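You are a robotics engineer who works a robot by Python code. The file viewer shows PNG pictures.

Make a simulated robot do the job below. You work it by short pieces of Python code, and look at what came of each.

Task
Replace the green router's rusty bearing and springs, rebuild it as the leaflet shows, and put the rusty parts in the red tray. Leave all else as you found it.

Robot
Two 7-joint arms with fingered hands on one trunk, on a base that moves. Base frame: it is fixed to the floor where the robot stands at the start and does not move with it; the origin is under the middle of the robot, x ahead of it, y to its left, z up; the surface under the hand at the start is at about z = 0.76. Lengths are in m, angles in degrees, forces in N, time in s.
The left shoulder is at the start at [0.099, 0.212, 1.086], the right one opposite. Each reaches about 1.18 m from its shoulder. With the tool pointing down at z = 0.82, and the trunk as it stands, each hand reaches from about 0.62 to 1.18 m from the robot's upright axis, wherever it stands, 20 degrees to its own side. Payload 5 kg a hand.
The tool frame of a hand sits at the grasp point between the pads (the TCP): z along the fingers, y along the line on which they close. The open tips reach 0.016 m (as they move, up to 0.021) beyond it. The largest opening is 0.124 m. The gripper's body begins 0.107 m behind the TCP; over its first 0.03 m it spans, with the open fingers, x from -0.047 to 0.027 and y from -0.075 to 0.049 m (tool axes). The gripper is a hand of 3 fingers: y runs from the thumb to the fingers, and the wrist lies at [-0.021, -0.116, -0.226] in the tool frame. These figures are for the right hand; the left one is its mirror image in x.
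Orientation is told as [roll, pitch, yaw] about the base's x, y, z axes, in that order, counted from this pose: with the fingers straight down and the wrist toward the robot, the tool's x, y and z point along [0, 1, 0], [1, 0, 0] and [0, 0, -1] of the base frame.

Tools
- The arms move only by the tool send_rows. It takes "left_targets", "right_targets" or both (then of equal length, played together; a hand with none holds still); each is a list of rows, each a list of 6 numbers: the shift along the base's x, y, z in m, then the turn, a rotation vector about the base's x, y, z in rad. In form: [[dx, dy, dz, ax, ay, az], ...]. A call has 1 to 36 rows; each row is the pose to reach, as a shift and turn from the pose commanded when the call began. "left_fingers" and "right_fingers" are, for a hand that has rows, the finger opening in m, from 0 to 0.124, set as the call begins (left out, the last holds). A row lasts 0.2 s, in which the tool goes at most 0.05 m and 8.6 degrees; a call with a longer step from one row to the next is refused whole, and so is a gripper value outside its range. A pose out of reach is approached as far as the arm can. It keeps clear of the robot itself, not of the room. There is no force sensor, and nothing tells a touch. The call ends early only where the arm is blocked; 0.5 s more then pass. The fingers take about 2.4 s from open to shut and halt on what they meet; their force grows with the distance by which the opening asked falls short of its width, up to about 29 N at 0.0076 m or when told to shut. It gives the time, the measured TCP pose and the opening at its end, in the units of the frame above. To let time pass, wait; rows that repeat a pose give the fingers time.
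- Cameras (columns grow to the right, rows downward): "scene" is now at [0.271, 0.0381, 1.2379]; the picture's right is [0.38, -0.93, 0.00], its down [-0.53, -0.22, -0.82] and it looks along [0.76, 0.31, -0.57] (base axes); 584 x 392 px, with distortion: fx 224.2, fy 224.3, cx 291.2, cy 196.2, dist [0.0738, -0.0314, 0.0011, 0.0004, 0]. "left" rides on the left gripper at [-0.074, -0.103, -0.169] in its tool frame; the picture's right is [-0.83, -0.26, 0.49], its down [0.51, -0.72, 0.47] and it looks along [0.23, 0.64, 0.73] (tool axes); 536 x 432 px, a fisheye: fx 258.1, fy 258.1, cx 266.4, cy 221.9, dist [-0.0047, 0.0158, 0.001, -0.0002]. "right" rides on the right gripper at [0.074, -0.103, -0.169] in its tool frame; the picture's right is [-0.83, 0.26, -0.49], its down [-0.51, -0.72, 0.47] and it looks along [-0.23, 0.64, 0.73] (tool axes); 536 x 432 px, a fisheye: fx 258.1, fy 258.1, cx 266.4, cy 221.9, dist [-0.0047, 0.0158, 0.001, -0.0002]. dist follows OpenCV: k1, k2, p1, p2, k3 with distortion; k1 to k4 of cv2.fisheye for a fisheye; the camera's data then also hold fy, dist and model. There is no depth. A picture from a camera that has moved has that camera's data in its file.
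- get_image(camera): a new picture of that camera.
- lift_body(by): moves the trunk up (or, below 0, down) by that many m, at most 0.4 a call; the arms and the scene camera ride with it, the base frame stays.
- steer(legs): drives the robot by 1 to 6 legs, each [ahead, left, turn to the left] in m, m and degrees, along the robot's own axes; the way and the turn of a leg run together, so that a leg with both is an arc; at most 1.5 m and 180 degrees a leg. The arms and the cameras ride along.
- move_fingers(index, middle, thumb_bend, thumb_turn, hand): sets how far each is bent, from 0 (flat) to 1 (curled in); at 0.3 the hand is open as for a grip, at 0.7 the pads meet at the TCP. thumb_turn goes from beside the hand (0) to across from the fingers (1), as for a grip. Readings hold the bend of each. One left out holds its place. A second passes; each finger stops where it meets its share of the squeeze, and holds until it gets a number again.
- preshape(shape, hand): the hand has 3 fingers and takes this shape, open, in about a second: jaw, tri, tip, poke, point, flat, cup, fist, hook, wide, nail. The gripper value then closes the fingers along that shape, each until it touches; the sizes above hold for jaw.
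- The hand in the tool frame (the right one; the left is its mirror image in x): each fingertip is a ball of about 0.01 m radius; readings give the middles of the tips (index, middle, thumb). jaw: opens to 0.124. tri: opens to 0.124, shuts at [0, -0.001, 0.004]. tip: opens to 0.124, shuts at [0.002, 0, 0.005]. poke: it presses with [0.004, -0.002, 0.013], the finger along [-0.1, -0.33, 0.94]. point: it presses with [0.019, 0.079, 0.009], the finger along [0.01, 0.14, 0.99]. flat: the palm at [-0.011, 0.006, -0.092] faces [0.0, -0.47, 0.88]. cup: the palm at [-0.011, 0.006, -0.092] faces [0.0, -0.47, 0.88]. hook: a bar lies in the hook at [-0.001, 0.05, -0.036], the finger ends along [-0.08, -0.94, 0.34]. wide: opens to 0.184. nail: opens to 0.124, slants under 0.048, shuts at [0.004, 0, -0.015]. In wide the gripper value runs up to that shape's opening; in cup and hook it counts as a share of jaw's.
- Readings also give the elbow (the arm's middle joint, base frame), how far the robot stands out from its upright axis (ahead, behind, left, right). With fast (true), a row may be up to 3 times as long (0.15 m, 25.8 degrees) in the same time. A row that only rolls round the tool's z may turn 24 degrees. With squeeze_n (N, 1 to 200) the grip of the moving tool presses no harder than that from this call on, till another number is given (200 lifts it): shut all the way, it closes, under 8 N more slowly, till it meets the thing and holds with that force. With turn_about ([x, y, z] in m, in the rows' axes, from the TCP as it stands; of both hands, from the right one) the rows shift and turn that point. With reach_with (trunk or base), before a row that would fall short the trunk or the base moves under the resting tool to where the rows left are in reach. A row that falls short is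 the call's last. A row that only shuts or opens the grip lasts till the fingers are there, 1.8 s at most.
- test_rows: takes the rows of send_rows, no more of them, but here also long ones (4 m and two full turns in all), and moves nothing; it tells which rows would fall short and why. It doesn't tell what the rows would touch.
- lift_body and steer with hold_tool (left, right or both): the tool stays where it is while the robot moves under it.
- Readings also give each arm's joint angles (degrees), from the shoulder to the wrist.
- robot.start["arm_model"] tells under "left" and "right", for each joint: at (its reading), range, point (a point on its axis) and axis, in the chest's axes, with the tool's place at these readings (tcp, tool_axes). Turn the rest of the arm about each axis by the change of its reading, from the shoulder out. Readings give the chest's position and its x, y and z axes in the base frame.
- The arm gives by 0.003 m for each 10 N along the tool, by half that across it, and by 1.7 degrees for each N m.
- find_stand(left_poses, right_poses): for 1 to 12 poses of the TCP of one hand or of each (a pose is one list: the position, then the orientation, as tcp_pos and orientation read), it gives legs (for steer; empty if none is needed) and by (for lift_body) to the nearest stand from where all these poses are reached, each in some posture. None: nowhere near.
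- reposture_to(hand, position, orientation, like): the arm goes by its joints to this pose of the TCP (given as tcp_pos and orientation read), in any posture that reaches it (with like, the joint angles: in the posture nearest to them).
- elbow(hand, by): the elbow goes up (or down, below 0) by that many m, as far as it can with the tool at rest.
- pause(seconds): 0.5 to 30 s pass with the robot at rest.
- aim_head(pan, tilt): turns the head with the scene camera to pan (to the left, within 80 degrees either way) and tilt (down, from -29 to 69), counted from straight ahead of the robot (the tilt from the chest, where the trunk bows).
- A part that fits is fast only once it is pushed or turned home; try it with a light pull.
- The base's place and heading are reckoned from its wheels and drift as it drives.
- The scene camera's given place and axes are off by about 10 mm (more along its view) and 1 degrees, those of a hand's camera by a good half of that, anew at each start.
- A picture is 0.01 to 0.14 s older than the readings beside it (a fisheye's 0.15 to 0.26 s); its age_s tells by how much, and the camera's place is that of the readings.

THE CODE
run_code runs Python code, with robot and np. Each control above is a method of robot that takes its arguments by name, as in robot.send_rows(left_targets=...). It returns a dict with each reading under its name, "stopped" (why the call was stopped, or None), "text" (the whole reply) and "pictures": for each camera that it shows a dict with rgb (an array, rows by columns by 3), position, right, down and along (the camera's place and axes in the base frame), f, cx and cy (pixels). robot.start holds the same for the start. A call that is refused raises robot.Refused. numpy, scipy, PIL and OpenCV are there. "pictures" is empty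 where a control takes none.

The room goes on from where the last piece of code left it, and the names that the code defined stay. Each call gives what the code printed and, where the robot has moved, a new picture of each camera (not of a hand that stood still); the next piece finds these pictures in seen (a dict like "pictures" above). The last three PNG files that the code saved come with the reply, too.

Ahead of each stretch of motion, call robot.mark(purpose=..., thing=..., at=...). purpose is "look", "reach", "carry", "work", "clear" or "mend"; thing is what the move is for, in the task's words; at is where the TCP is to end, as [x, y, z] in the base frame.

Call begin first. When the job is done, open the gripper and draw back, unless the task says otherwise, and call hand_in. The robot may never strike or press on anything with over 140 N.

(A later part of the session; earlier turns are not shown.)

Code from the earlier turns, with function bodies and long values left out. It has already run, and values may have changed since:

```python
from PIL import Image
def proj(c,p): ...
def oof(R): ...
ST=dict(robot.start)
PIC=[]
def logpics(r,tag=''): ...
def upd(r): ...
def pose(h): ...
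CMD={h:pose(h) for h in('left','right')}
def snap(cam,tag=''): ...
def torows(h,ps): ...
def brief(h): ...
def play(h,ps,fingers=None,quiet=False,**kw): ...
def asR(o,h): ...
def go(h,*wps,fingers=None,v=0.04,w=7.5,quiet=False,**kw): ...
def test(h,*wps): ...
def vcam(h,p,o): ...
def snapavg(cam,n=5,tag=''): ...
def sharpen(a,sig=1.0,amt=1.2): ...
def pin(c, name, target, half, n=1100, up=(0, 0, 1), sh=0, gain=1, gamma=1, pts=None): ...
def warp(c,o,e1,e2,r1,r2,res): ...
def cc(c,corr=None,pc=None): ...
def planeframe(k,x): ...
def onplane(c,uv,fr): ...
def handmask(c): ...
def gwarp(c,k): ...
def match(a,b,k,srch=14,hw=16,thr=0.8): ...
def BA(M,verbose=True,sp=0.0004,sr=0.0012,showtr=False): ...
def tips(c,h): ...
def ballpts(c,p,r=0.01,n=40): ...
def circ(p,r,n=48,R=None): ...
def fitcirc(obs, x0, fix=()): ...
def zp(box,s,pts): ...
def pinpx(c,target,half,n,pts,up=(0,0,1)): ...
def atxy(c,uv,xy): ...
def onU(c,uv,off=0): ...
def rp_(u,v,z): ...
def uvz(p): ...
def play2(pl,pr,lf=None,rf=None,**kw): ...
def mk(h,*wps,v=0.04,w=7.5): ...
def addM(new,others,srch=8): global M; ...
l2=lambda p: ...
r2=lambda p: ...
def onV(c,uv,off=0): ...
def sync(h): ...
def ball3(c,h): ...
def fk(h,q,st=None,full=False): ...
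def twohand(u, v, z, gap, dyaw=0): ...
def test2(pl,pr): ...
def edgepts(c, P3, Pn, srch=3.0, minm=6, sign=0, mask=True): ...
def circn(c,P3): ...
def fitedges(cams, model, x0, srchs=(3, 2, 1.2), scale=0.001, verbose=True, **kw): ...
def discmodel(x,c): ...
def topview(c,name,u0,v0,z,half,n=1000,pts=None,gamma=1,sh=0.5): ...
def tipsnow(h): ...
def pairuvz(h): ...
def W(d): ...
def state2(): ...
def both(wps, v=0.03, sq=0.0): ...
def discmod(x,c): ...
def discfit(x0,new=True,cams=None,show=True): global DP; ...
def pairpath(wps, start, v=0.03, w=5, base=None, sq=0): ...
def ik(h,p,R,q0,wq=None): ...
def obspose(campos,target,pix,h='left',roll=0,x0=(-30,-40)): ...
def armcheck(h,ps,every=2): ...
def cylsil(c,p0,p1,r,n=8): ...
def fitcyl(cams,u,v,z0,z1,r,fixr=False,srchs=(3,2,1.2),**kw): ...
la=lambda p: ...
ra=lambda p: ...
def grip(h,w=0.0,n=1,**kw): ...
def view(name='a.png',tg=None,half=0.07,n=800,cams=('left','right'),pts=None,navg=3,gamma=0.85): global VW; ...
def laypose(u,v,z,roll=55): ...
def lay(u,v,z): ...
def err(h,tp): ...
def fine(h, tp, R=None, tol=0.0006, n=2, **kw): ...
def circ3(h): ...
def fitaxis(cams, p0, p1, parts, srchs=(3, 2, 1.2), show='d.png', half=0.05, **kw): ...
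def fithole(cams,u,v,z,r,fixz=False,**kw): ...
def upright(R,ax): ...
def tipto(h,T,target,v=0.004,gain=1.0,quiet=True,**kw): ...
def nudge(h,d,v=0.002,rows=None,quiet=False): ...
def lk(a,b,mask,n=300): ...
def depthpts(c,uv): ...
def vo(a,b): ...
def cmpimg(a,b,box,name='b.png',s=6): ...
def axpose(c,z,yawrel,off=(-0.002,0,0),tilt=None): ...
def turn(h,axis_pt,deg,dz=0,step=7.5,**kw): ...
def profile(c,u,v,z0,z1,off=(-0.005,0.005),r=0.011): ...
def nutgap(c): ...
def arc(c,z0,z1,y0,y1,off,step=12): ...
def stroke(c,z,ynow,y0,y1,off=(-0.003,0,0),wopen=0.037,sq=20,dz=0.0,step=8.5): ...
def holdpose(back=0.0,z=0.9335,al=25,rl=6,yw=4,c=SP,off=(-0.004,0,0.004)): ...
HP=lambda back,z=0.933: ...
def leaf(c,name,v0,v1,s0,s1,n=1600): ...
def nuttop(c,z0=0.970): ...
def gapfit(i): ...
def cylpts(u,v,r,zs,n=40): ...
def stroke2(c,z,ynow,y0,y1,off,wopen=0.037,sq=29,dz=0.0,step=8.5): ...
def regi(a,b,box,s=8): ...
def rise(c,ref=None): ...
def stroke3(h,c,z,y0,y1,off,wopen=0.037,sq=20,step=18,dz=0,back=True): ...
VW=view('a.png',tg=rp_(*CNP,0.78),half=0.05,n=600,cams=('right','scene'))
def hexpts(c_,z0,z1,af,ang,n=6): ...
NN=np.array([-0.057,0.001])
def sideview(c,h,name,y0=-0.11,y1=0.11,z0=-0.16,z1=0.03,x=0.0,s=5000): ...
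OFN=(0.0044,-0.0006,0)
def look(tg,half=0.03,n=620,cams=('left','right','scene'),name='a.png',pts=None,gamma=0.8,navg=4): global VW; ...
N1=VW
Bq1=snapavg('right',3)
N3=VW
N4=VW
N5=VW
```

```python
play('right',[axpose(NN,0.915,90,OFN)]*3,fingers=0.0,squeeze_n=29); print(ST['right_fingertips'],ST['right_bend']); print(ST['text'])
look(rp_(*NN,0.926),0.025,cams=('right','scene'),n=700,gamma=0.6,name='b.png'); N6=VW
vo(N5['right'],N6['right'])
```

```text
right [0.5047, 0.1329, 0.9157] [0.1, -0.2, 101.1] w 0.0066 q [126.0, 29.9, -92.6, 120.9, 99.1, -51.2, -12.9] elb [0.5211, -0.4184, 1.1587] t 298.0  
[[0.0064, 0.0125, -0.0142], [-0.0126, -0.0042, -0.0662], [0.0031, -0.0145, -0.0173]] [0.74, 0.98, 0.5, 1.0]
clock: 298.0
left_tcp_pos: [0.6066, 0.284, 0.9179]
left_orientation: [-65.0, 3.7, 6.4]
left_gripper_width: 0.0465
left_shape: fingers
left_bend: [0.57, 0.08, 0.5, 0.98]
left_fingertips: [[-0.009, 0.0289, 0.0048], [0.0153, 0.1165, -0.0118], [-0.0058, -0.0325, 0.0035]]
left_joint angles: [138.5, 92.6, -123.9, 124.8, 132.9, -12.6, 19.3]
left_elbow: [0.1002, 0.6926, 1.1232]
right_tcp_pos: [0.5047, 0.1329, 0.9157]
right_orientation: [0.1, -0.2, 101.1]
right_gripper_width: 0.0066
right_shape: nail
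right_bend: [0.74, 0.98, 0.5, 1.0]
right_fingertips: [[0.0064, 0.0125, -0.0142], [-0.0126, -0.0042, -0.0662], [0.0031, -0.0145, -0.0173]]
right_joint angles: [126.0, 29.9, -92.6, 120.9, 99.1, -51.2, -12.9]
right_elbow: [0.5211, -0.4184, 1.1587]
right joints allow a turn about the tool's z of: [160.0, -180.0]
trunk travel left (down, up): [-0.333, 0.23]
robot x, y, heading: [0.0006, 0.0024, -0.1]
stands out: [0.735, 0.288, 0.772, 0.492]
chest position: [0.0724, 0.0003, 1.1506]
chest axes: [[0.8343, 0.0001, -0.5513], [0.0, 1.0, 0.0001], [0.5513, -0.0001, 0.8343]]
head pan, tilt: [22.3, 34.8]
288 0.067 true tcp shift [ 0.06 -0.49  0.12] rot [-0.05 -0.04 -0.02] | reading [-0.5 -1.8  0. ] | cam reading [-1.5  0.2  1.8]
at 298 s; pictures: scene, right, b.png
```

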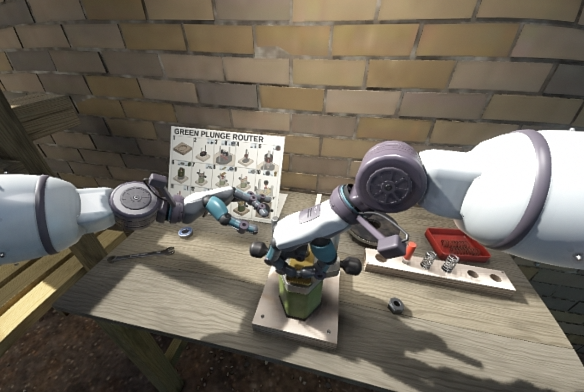

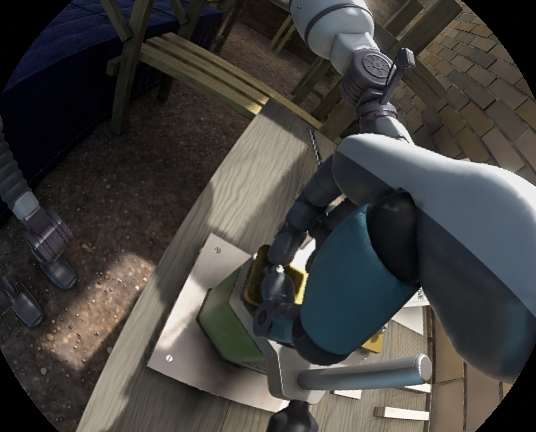

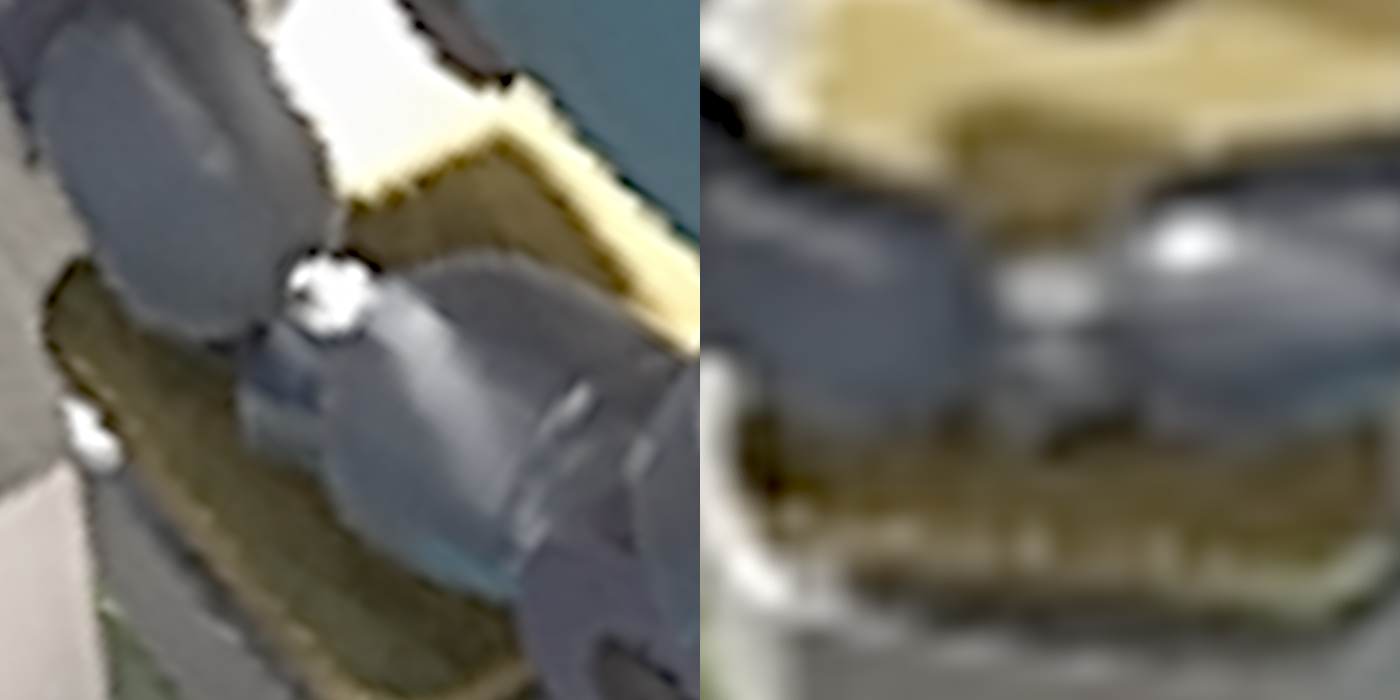

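```python
play('right',arc(NN,0.915,0.915,90,122,OFN,6))
print(ST['right_fingertips'],(pose('right')[0]-CMD['right'][0])*1000)
Bq2=snapavg('right',4)
play('right',[axpose(NN,0.916,122,OFN)]*3,fingers=0.024)
look(rp_(*NN,0.926),0.025,cams=('right','scene'),n=700,gamma=0.6); N7=VW
Image.fromarray(np.hstack([topview(cc(c),None,NN[0],NN[1],0.926,0.015,600,gamma=0.6) for c in (N4['right'],Bq2,N7['right'])])).save('b.png')
```

```text
right [0.5059, 0.138, 0.9163] [-0.1, -0.5, 132.5] w 0.0054 q [120.6, 24.1, -87.2, 111.0, 116.4, -67.0, -50.9] elb [0.5366, -0.3735, 1.1255] t 299.7  
[[0.0065, 0.0128, -0.0139], [-0.0128, -0.0029, -0.0701], [0.0046, -0.0149, -0.0149]] [2.2786 3.5824 1.3   ]
right [0.5044, 0.1362, 0.9167] [0.0, -0.3, 132.9] w 0.0277 q [120.6, 24.0, -87.2, 111.0, 116.3, -67.3, -51.0] elb [0.5391, -0.3722, 1.1214] t 300.8
at 301 s; pictures: scene, right, a.png, b.png
```

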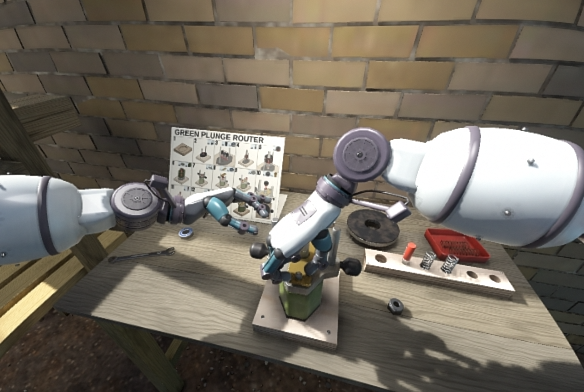

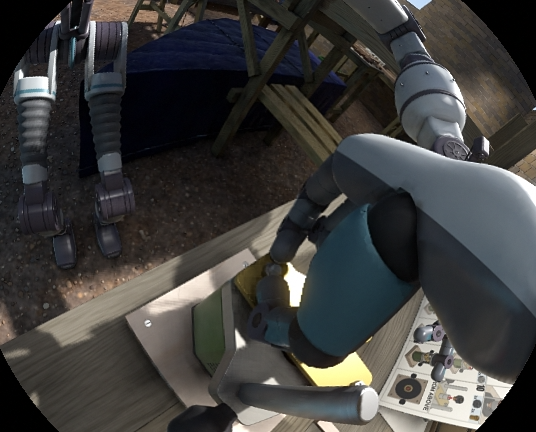

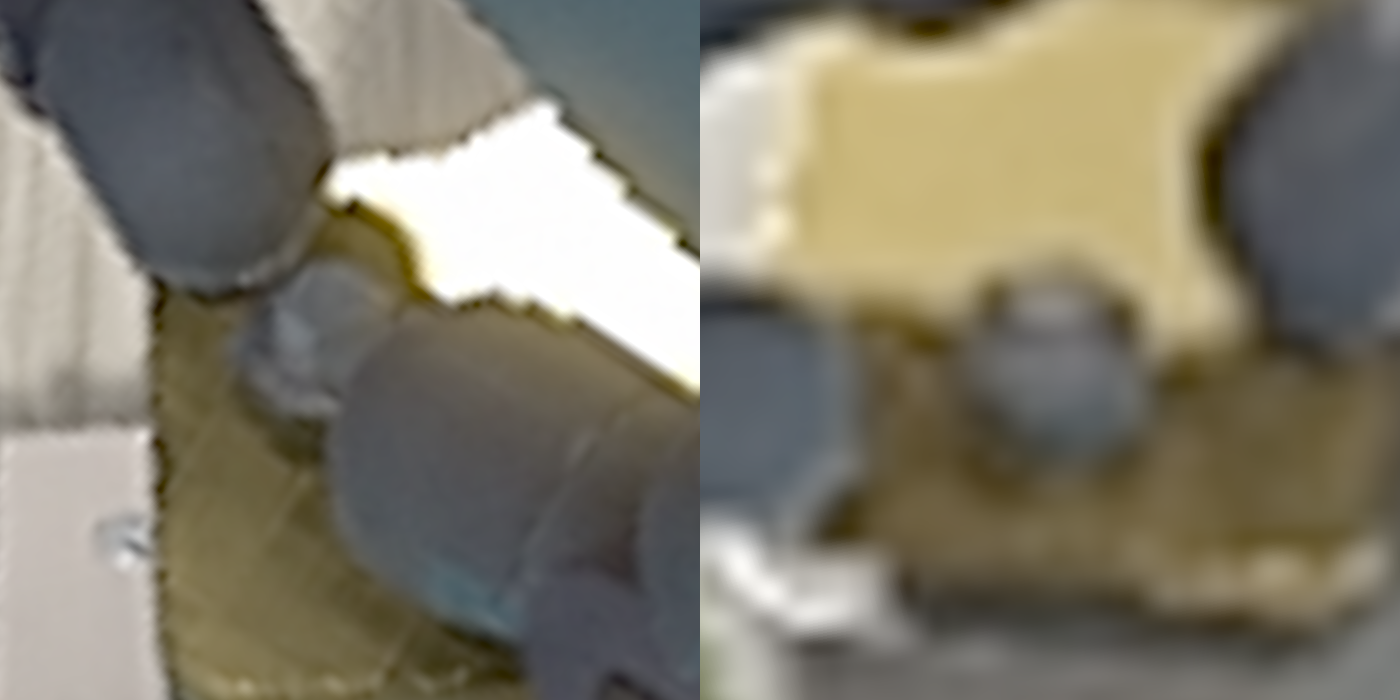

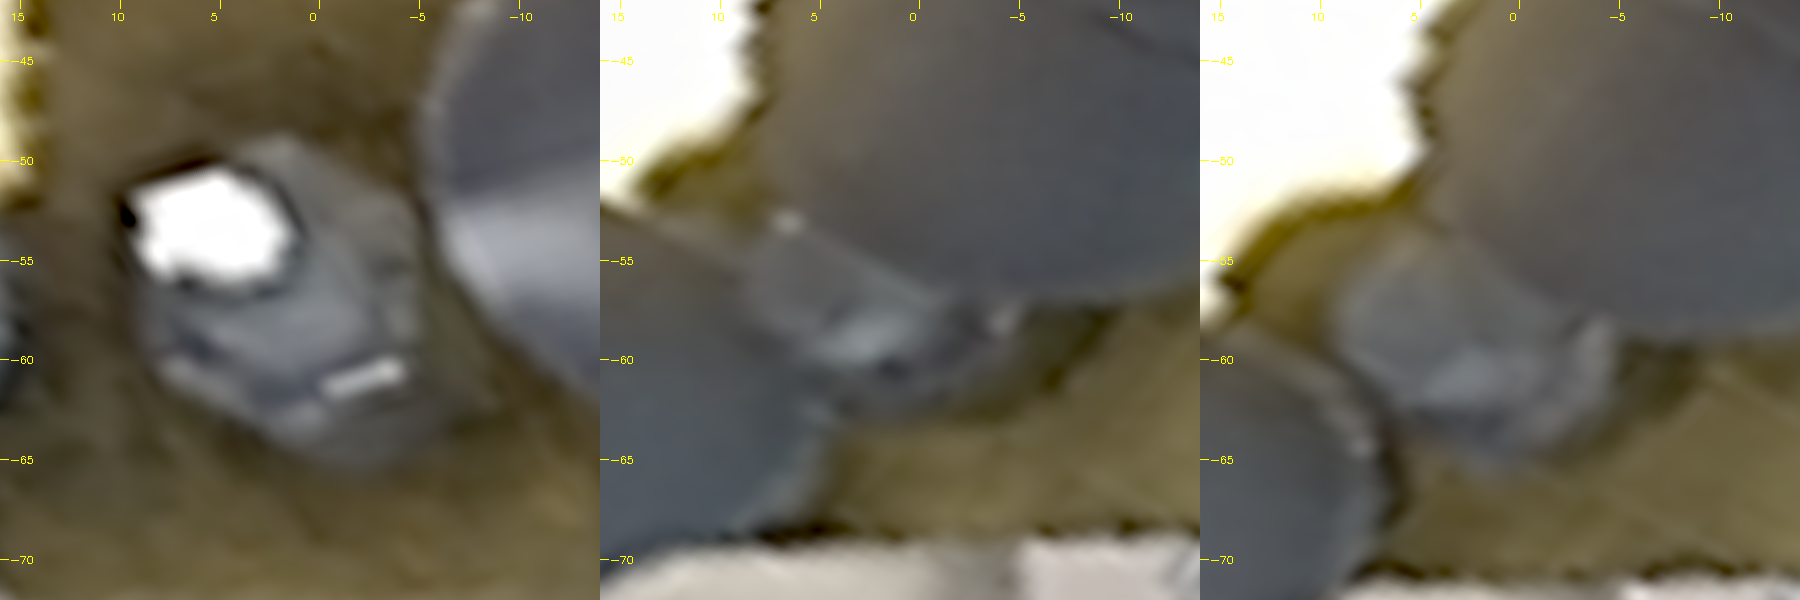

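```python
play('right',arc(NN,0.917,0.917,122,90,OFN,11))
N8={k:snapavg(k,6) for k in ('right','scene','left')}
Image.fromarray(np.hstack([topview(cc(c),None,NN[0],NN[1],0.926,0.013,600,gamma=0.6) for c in (N1['right'],N4['right'],N8['right'])])).save('b.png')
```

```text
right [0.5068, 0.1333, 0.918] [0.1, 0.0, 100.7] w 0.0253 q [126.8, 29.8, -93.3, 121.0, 99.2, -50.8, -12.5] elb [0.5206, -0.4179, 1.1623] t 302.0
at 302 s; pictures: scene, right, b.png
```

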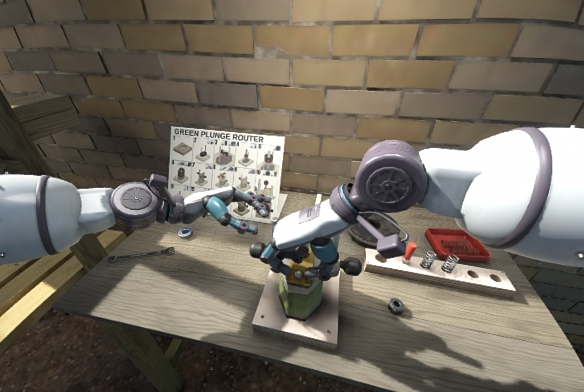

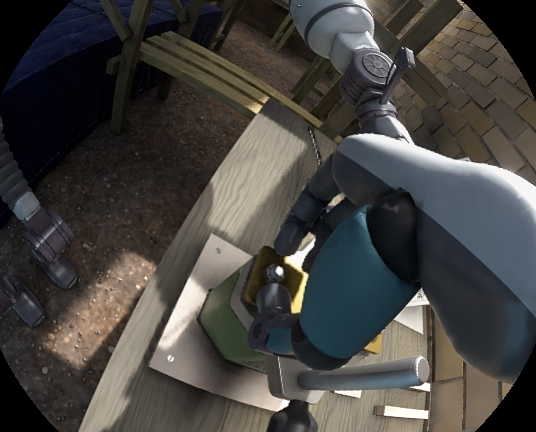

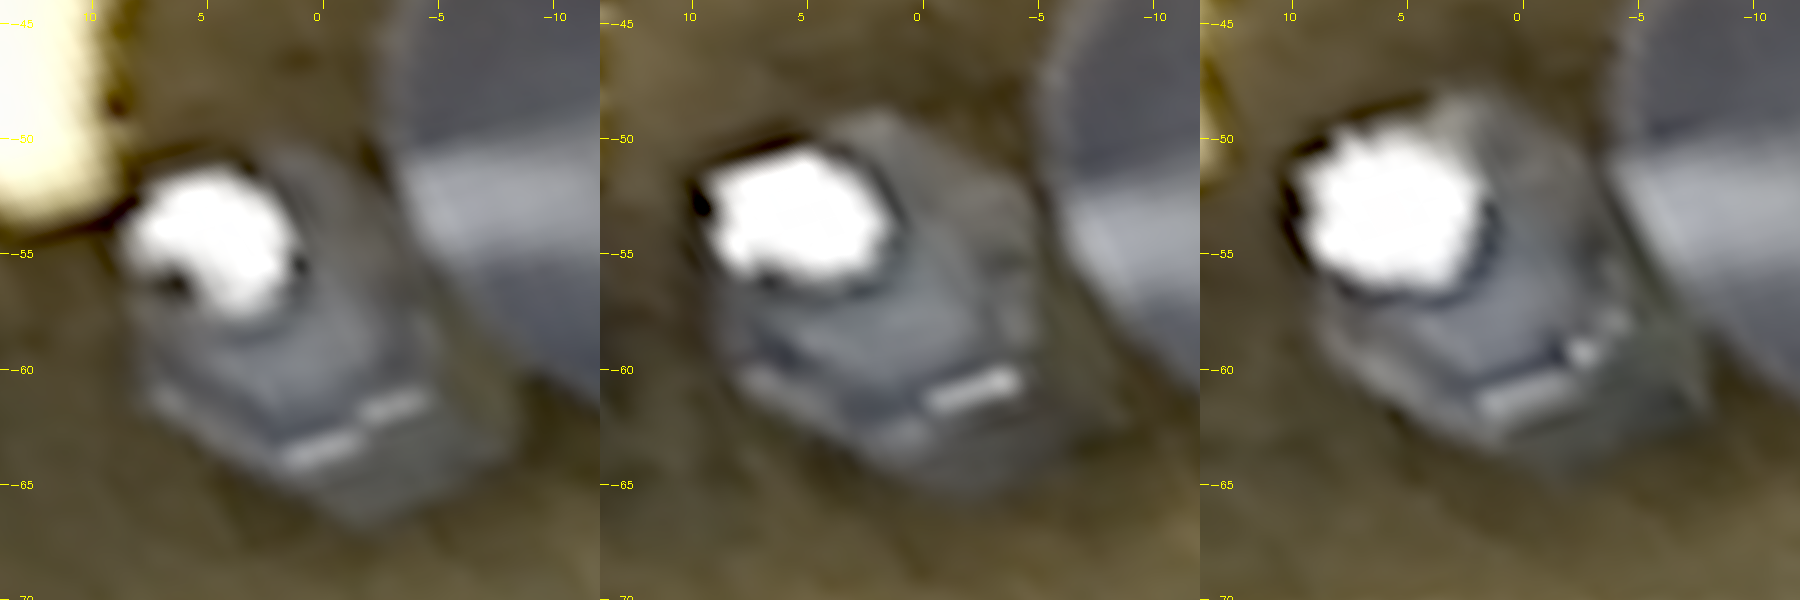

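```python
cand=[]
for c in PIC:
    p=proj(cc(c),rp_(0.03,0.48,0.765)); d=np.linalg.norm(c['position']-rp_(0.03,0.48,0.765)); H,Wd=np.asarray(c['rgb']).shape[:2]
    if 5<p[0]<Wd-5 and 5<p[1]<H-5 and (rp_(0.03,0.48,0.765)-c['position'])@c['along']>0: cand.append((round(d,3),c['id'],c['cam'],p.round(0)))
cand.sort(key=lambda t:t[0]); print(cand[:25])
```

```text
[(np.float64(0.465), 2, 'left', array([295., 388.])), (np.float64(0.574), 23, 'left', array([195.,  59.])), (np.float64(0.581), 27, 'left', array([190.,  52.])), (np.float64(0.582), 120, 'right', array([ 24., 125.])), (np.float64(0.584), 122, 'right', array([ 25., 125.])), (np.float64(0.584), 124, 'right', array([ 25., 125.])), (np.float64(0.587), 92, 'right', array([ 37., 116.])), (np.float64(0.588), 30, 'left', array([193.,  54.])), (np.float64(0.589), 94, 'right', array([ 38., 117.])), (np.float64(0.59), 96, 'right', array([ 38., 119.])), (np.float64(0.602), 33, 'left', array([195.,  58.])), (np.float64(0.607), 149, 'right', array([121.,  78.])), (np.float64(0.611), 146, 'right', array([121.,  80.])), (np.float64(0.615), 101, 'right', array([ 96., 101.])), (np.float64(0.615), 102, 'right', array([ 96., 101.])), (np.float64(0.648), 98, 'right', array([168., 100.])), (np.float64(0.649), 114, 'right', array([167., 101.])), (np.float64(0.654), 143, 'right', array([116., 107.])), (np.float64(0.655), 127, 'right', array([180., 102.])), (np.float64(0.661), 133, 'right', array([180., 105.])), (np.float64(0.673), 135, 'right', array([178., 111.])), (np.float64(0.674), 36, 'left', array([170.,  44.])), (np.float64(0.681), 158, 'right', array([316., 148.])), (np.float64(0.681), 160, 'right', array([316., 148.])), (np.float64(0.681), 162, 'right', array([316., 148.]))]
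at 302 s; pictures: none, as the robot has not moved
```

```python
Sx=snapavg('scene',10)
ims=[topview(cc(c),None,0.04,0.48,0.765,0.12,800,gamma=0.8,sh=0.8) for c in (PIC[2],PIC[146],PIC[143],Sx)]
Image.fromarray(np.vstack([np.hstack(ims[:2]),np.hstack(ims[2:])])).save('a.png')
```

```text
at 302 s; pictures: a.png
```

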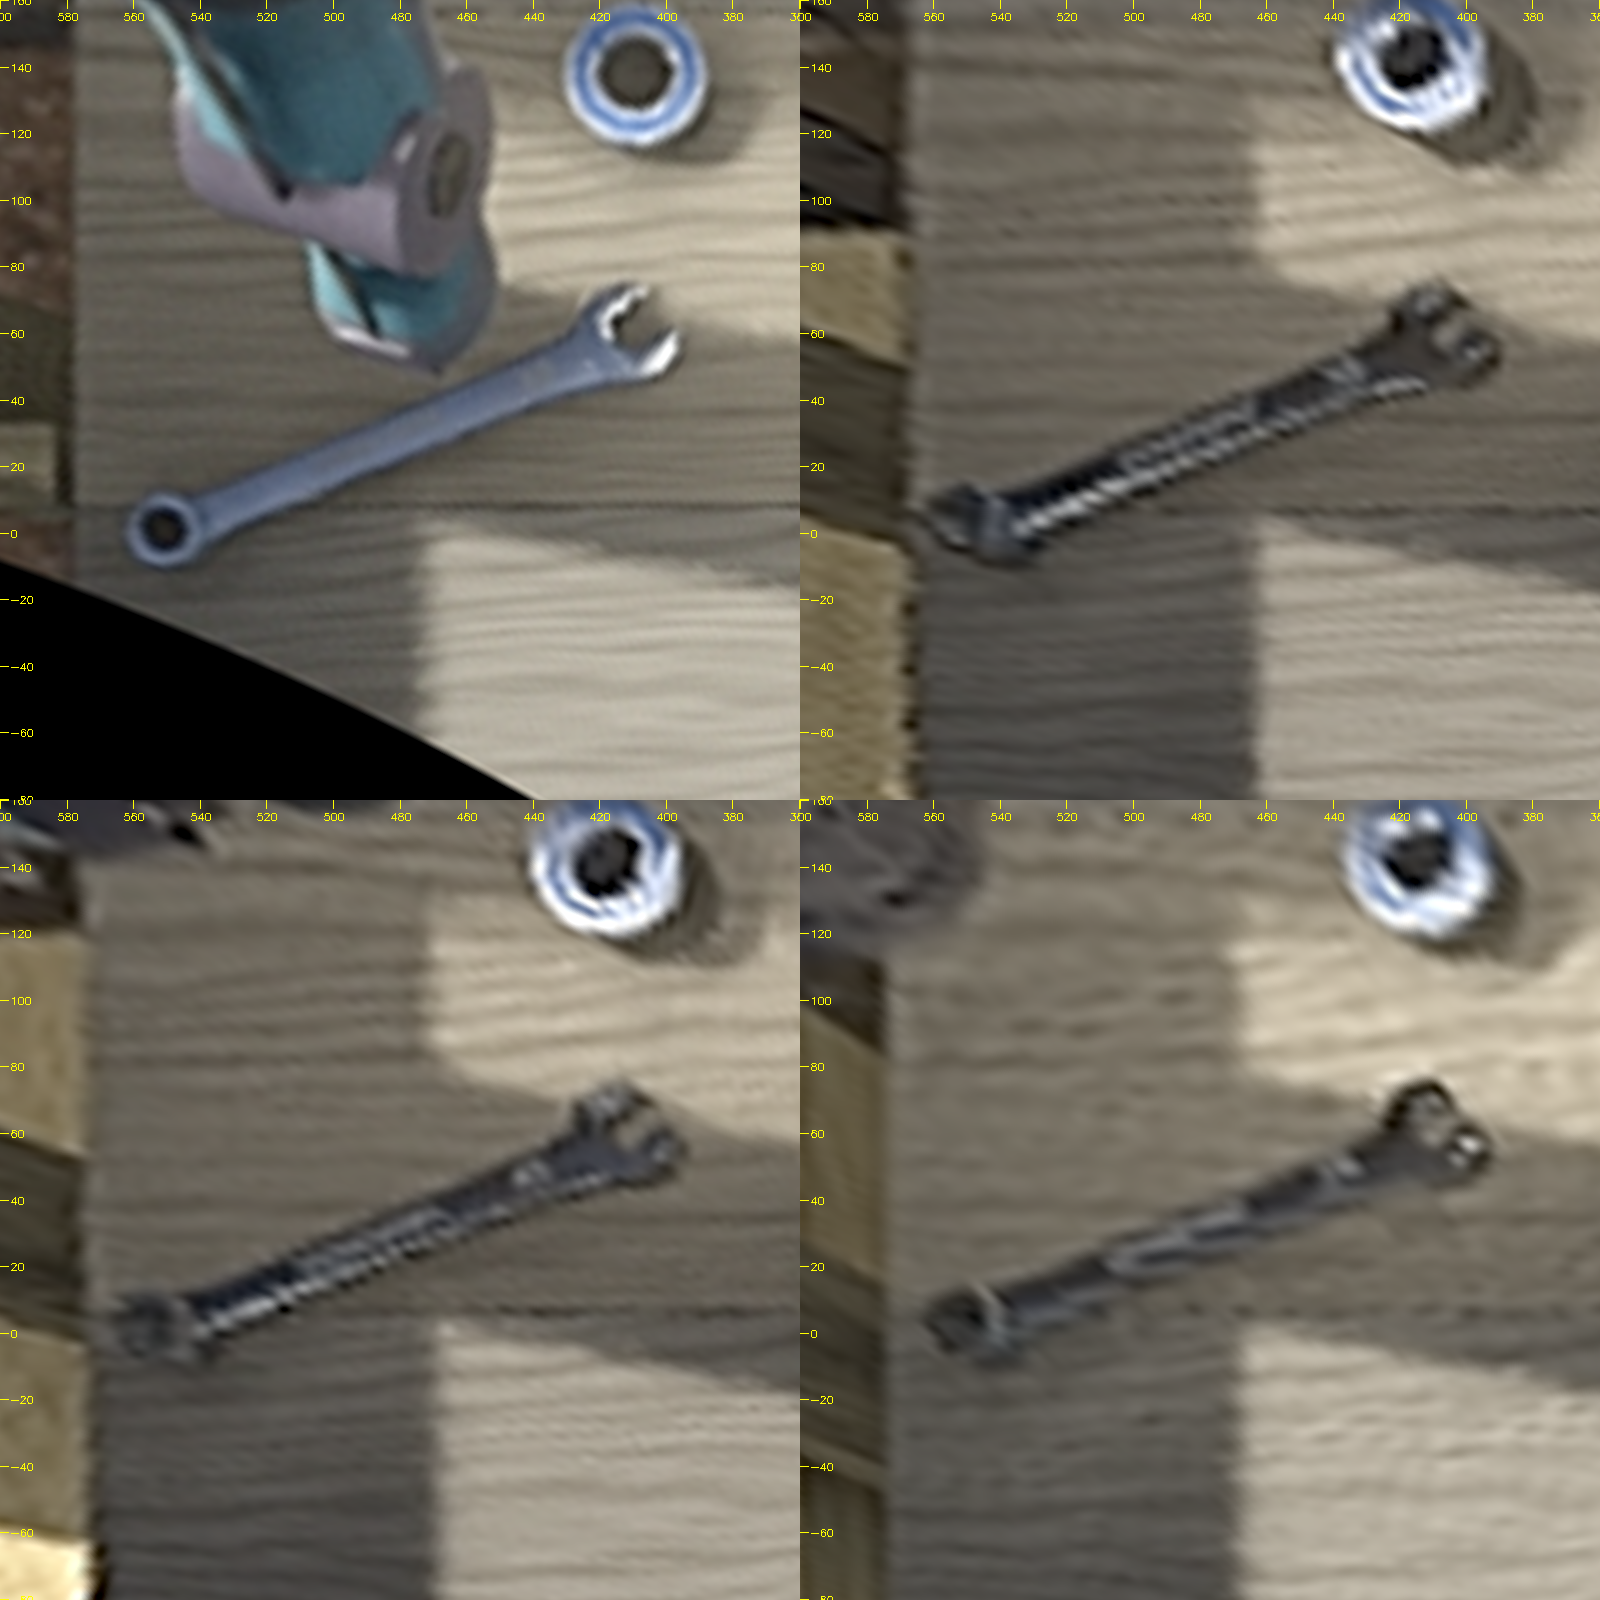

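```python
robot.mark(purpose='mend',thing='near nut',at=[float(x) for x in rp_(*NN,0.935)])
go('right',axpose(NN,0.955,90,(0,0,0)),v=0.02,quiet=True)
upd(robot.preshape(shape='tri',hand='right')); print(ST['right_fingertips'],ST['right_gripper_width'])
play('right',[CMD['right']]*2,fingers=0.024); print(ST['right_fingertips'],ST['right_bend'])
look(rp_(*NN,0.945),0.06,n=640,gamma=0.7); N9=VW
sideview(N9['scene'],'right','b.png',z0=-0.1)
```

```text
[[0.0112, 0.0686, 0.0042], [-0.0128, 0.0636, 0.0054], [0.0031, -0.0693, 0.0033]] 0.1144
right [0.5027, 0.1324, 0.9558] [0.0, -0.1, 100.8] w 0.0261 q [129.9, 30.1, -91.0, 121.5, 103.0, -52.6, -12.1] elb [0.5198, -0.42, 1.1866] t 307.1  
[[0.0116, 0.0217, 0.0044], [-0.0113, 0.0227, 0.0041], [0.0, -0.0221, 0.0033]] [0.62, 0.63, 0.62, 1.0]
at 307 s; pictures: scene, right, a.png, b.png
```

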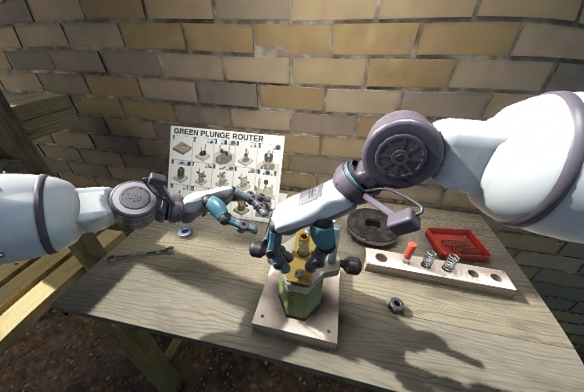

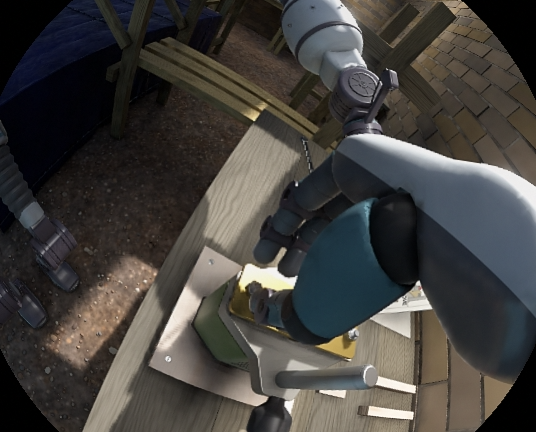

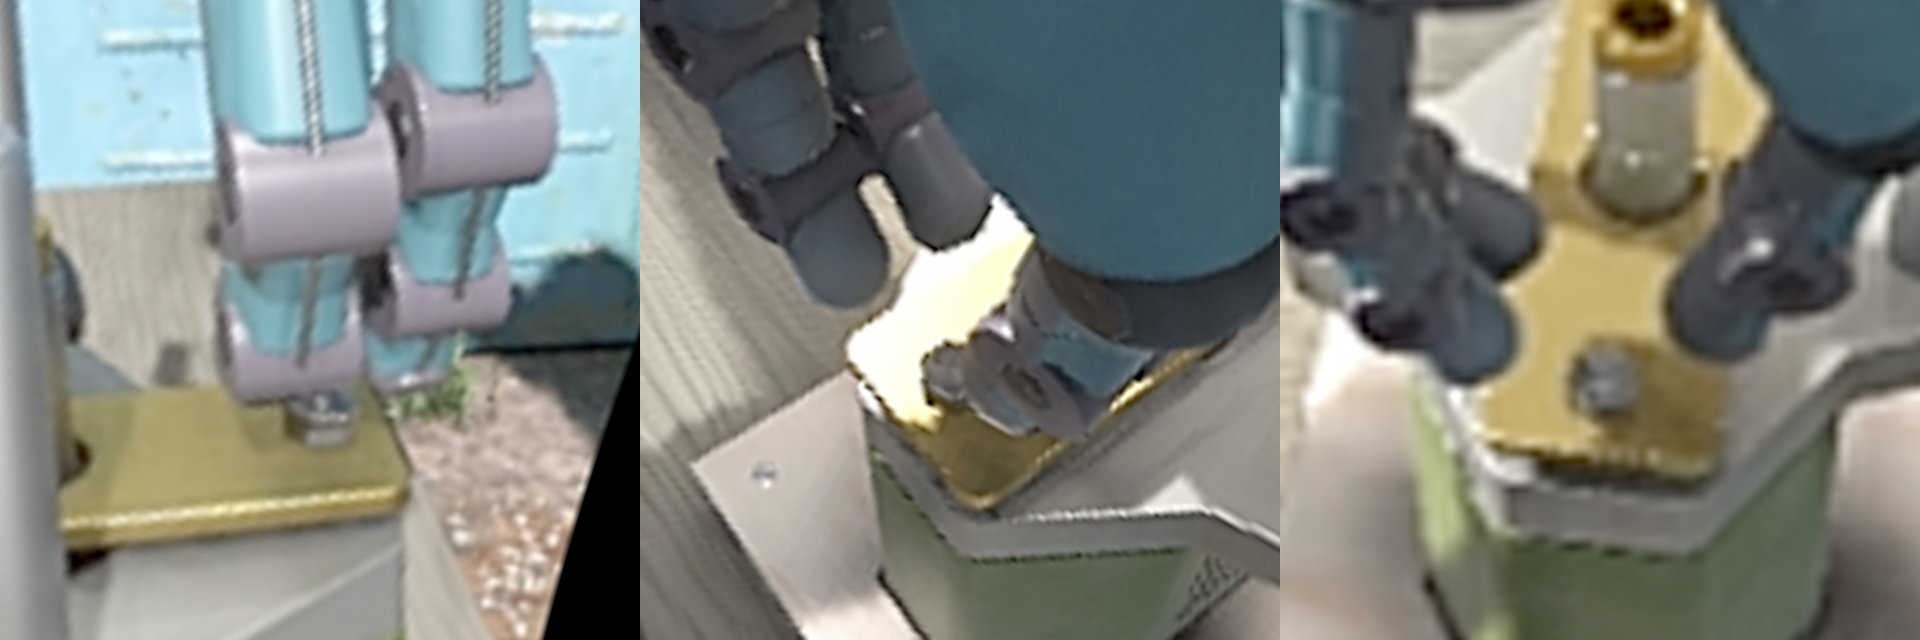

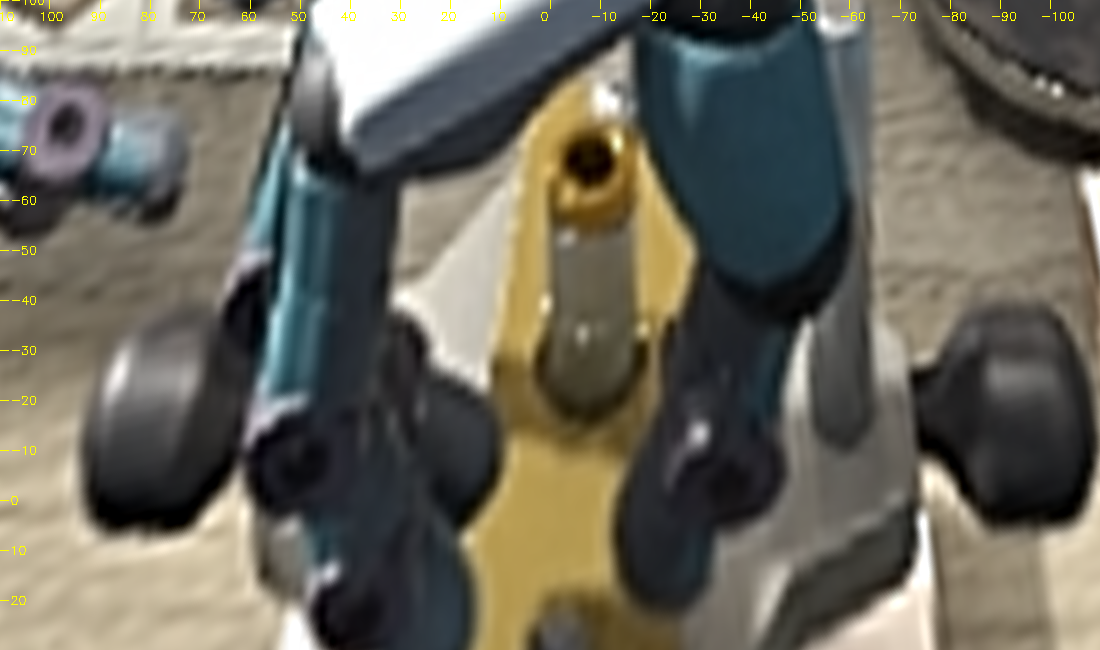

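```python
OFT=(0,0.0024,0)
go('right',axpose(NN,0.940,90,OFT),axpose(NN,0.9335,90,OFT),v=0.008)
robot.mark(purpose='work',thing='near nut',at=[float(x) for x in rp_(*NN,0.933)])
T0=snapavg('right',4)
play('right',[CMD['right']]*3,fingers=0.0,squeeze_n=29); print(ST['right_fingertips'],circ3('right'))
T1=snapavg('right',4); vo(T0,T1)
go('right',axpose(NN,0.9265,90,OFT),v=0.003); print(ST['right_fingertips'],circ3('right'))
look(rp_(*NN,0.928),0.03,n=640,gamma=0.65); T2=VW; vo(T1,T2['right'])
Image.fromarray(np.hstack([pin(cc(c),None,rp_(*NN,0.928),0.03,640,sh=0.5,gamma=0.6) for c in (T0,T1,T2['right'])])).save('b.png')
```

```text
right [0.5015, 0.1313, 0.9364] [-0.1, -0.2, 100.9] w 0.0256 q [128.2, 30.4, -91.8, 121.7, 101.1, -51.7, -12.4] elb [0.5178, -0.4254, 1.1736] t 308.3  
right [0.5015, 0.1277, 0.9374] [-0.1, 0.1, 100.9] w 0.0001 q [128.4, 30.3, -91.8, 121.7, 101.2, -52.1, -12.2] elb [0.5187, -0.4213, 1.1719] t 309.6  
[[0.0125, 0.0101, 0.0061], [-0.0123, 0.0078, 0.0044], [-0.0007, -0.0136, 0.0039]] (array([0.8305, 1.0735]), np.float64(14.8), array([-57.7352,  -1.3114, 932.5967]))
291 0.11 true tcp shift [-0.11 -0.66  0.25] rot [-0.12 -0.05 -0.01] | reading [-0.7 -3.5  1. ] | cam reading [-0.4  1.3  1.3]
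right [0.5018, 0.1298, 0.9364] [-0.2, -0.1, 100.8] w 0.0001 q [128.2, 30.3, -91.8, 121.7, 100.8, -51.9, -12.2] elb [0.5191, -0.4218, 1.1724] t 310.4  
[[0.0122, 0.0064, 0.0051], [-0.0118, 0.0056, 0.0033], [-0.0004, -0.0115, 0.0026]] (array([0.3549, 1.3533]), np.float64(12.9), array([-56.5731,   0.9952, 932.7345]))
293 0.075 true tcp shift [ 0.07  0.36 -0.1 ] rot [ 0.14 -0.05 -0.03] | reading [ 0.7  2.  -1. ] | cam reading [-1.3 -0.7 -1.8]
at 310 s; pictures: scene, right, a.png, b.png
```

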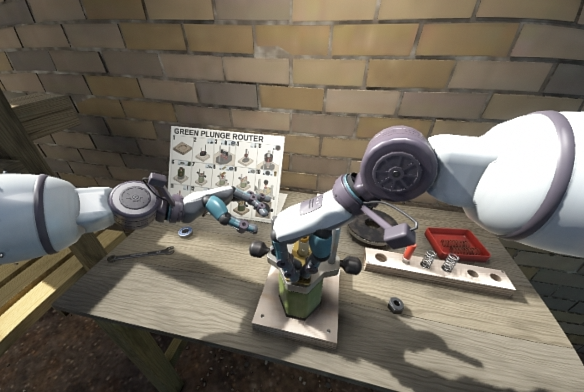

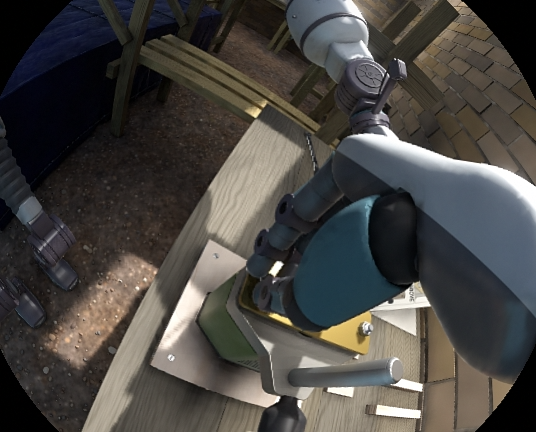

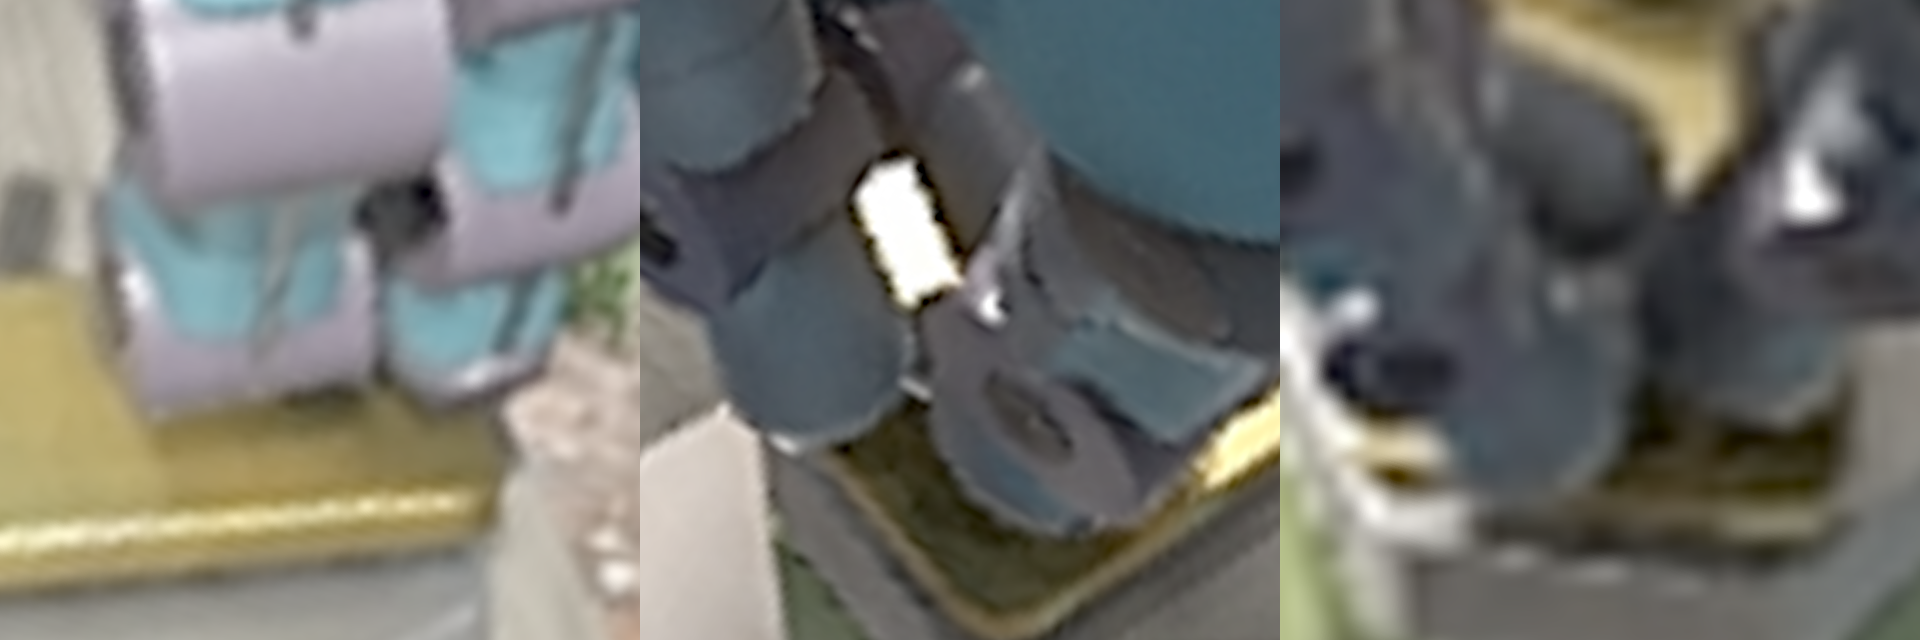

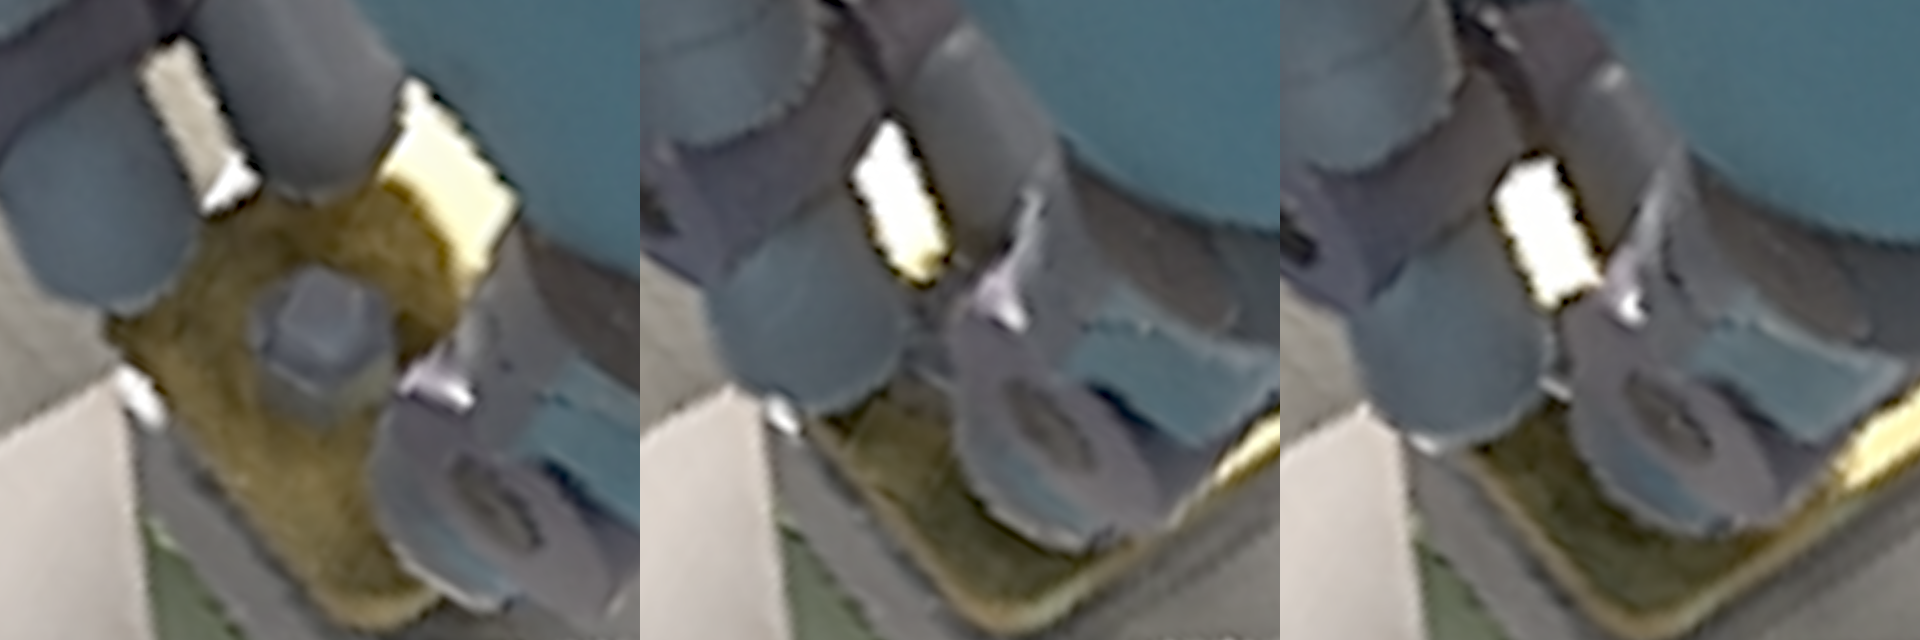

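```python
play('right',arc(NN,0.9265,0.9265,90,125,OFT,6)); print(ST['right_fingertips'],circ3('right'))
T3=snapavg('right',4)
play('right',[axpose(NN,0.936,125,OFT)]+[axpose(NN,0.938,125,OFT)]*2+arc(NN,0.938,0.938,125,90,OFT,12),fingers=0.026)
T4=snapavg('right',6)
Image.fromarray(np.hstack([topview(cc(c),None,NN[0],NN[1],0.926,0.013,600,gamma=0.55) for c in (T0,T3,T4)])).save('b.png')
```

```text
right [0.5027, 0.1288, 0.9356] [-0.1, -0.1, 135.6] w 0.0001 q [122.4, 24.1, -86.3, 110.7, 119.4, -69.5, -53.5] elb [0.5388, -0.3735, 1.1347] t 312.1  
[[0.0129, 0.0078, 0.0055], [-0.0132, 0.0031, 0.0035], [0.0021, -0.0113, 0.0033]] (array([0.4263, 2.2498]), np.float64(13.7), array([-57.1635,   0.0966, 931.5032]))
right [0.5029, 0.1294, 0.9378] [0.2, -0.4, 100.7] w 0.0257 q [129.1, 30.5, -93.2, 121.8, 101.7, -50.4, -12.5] elb [0.5176, -0.4232, 1.1806] t 313.8
at 314 s; pictures: scene, right, b.png
```

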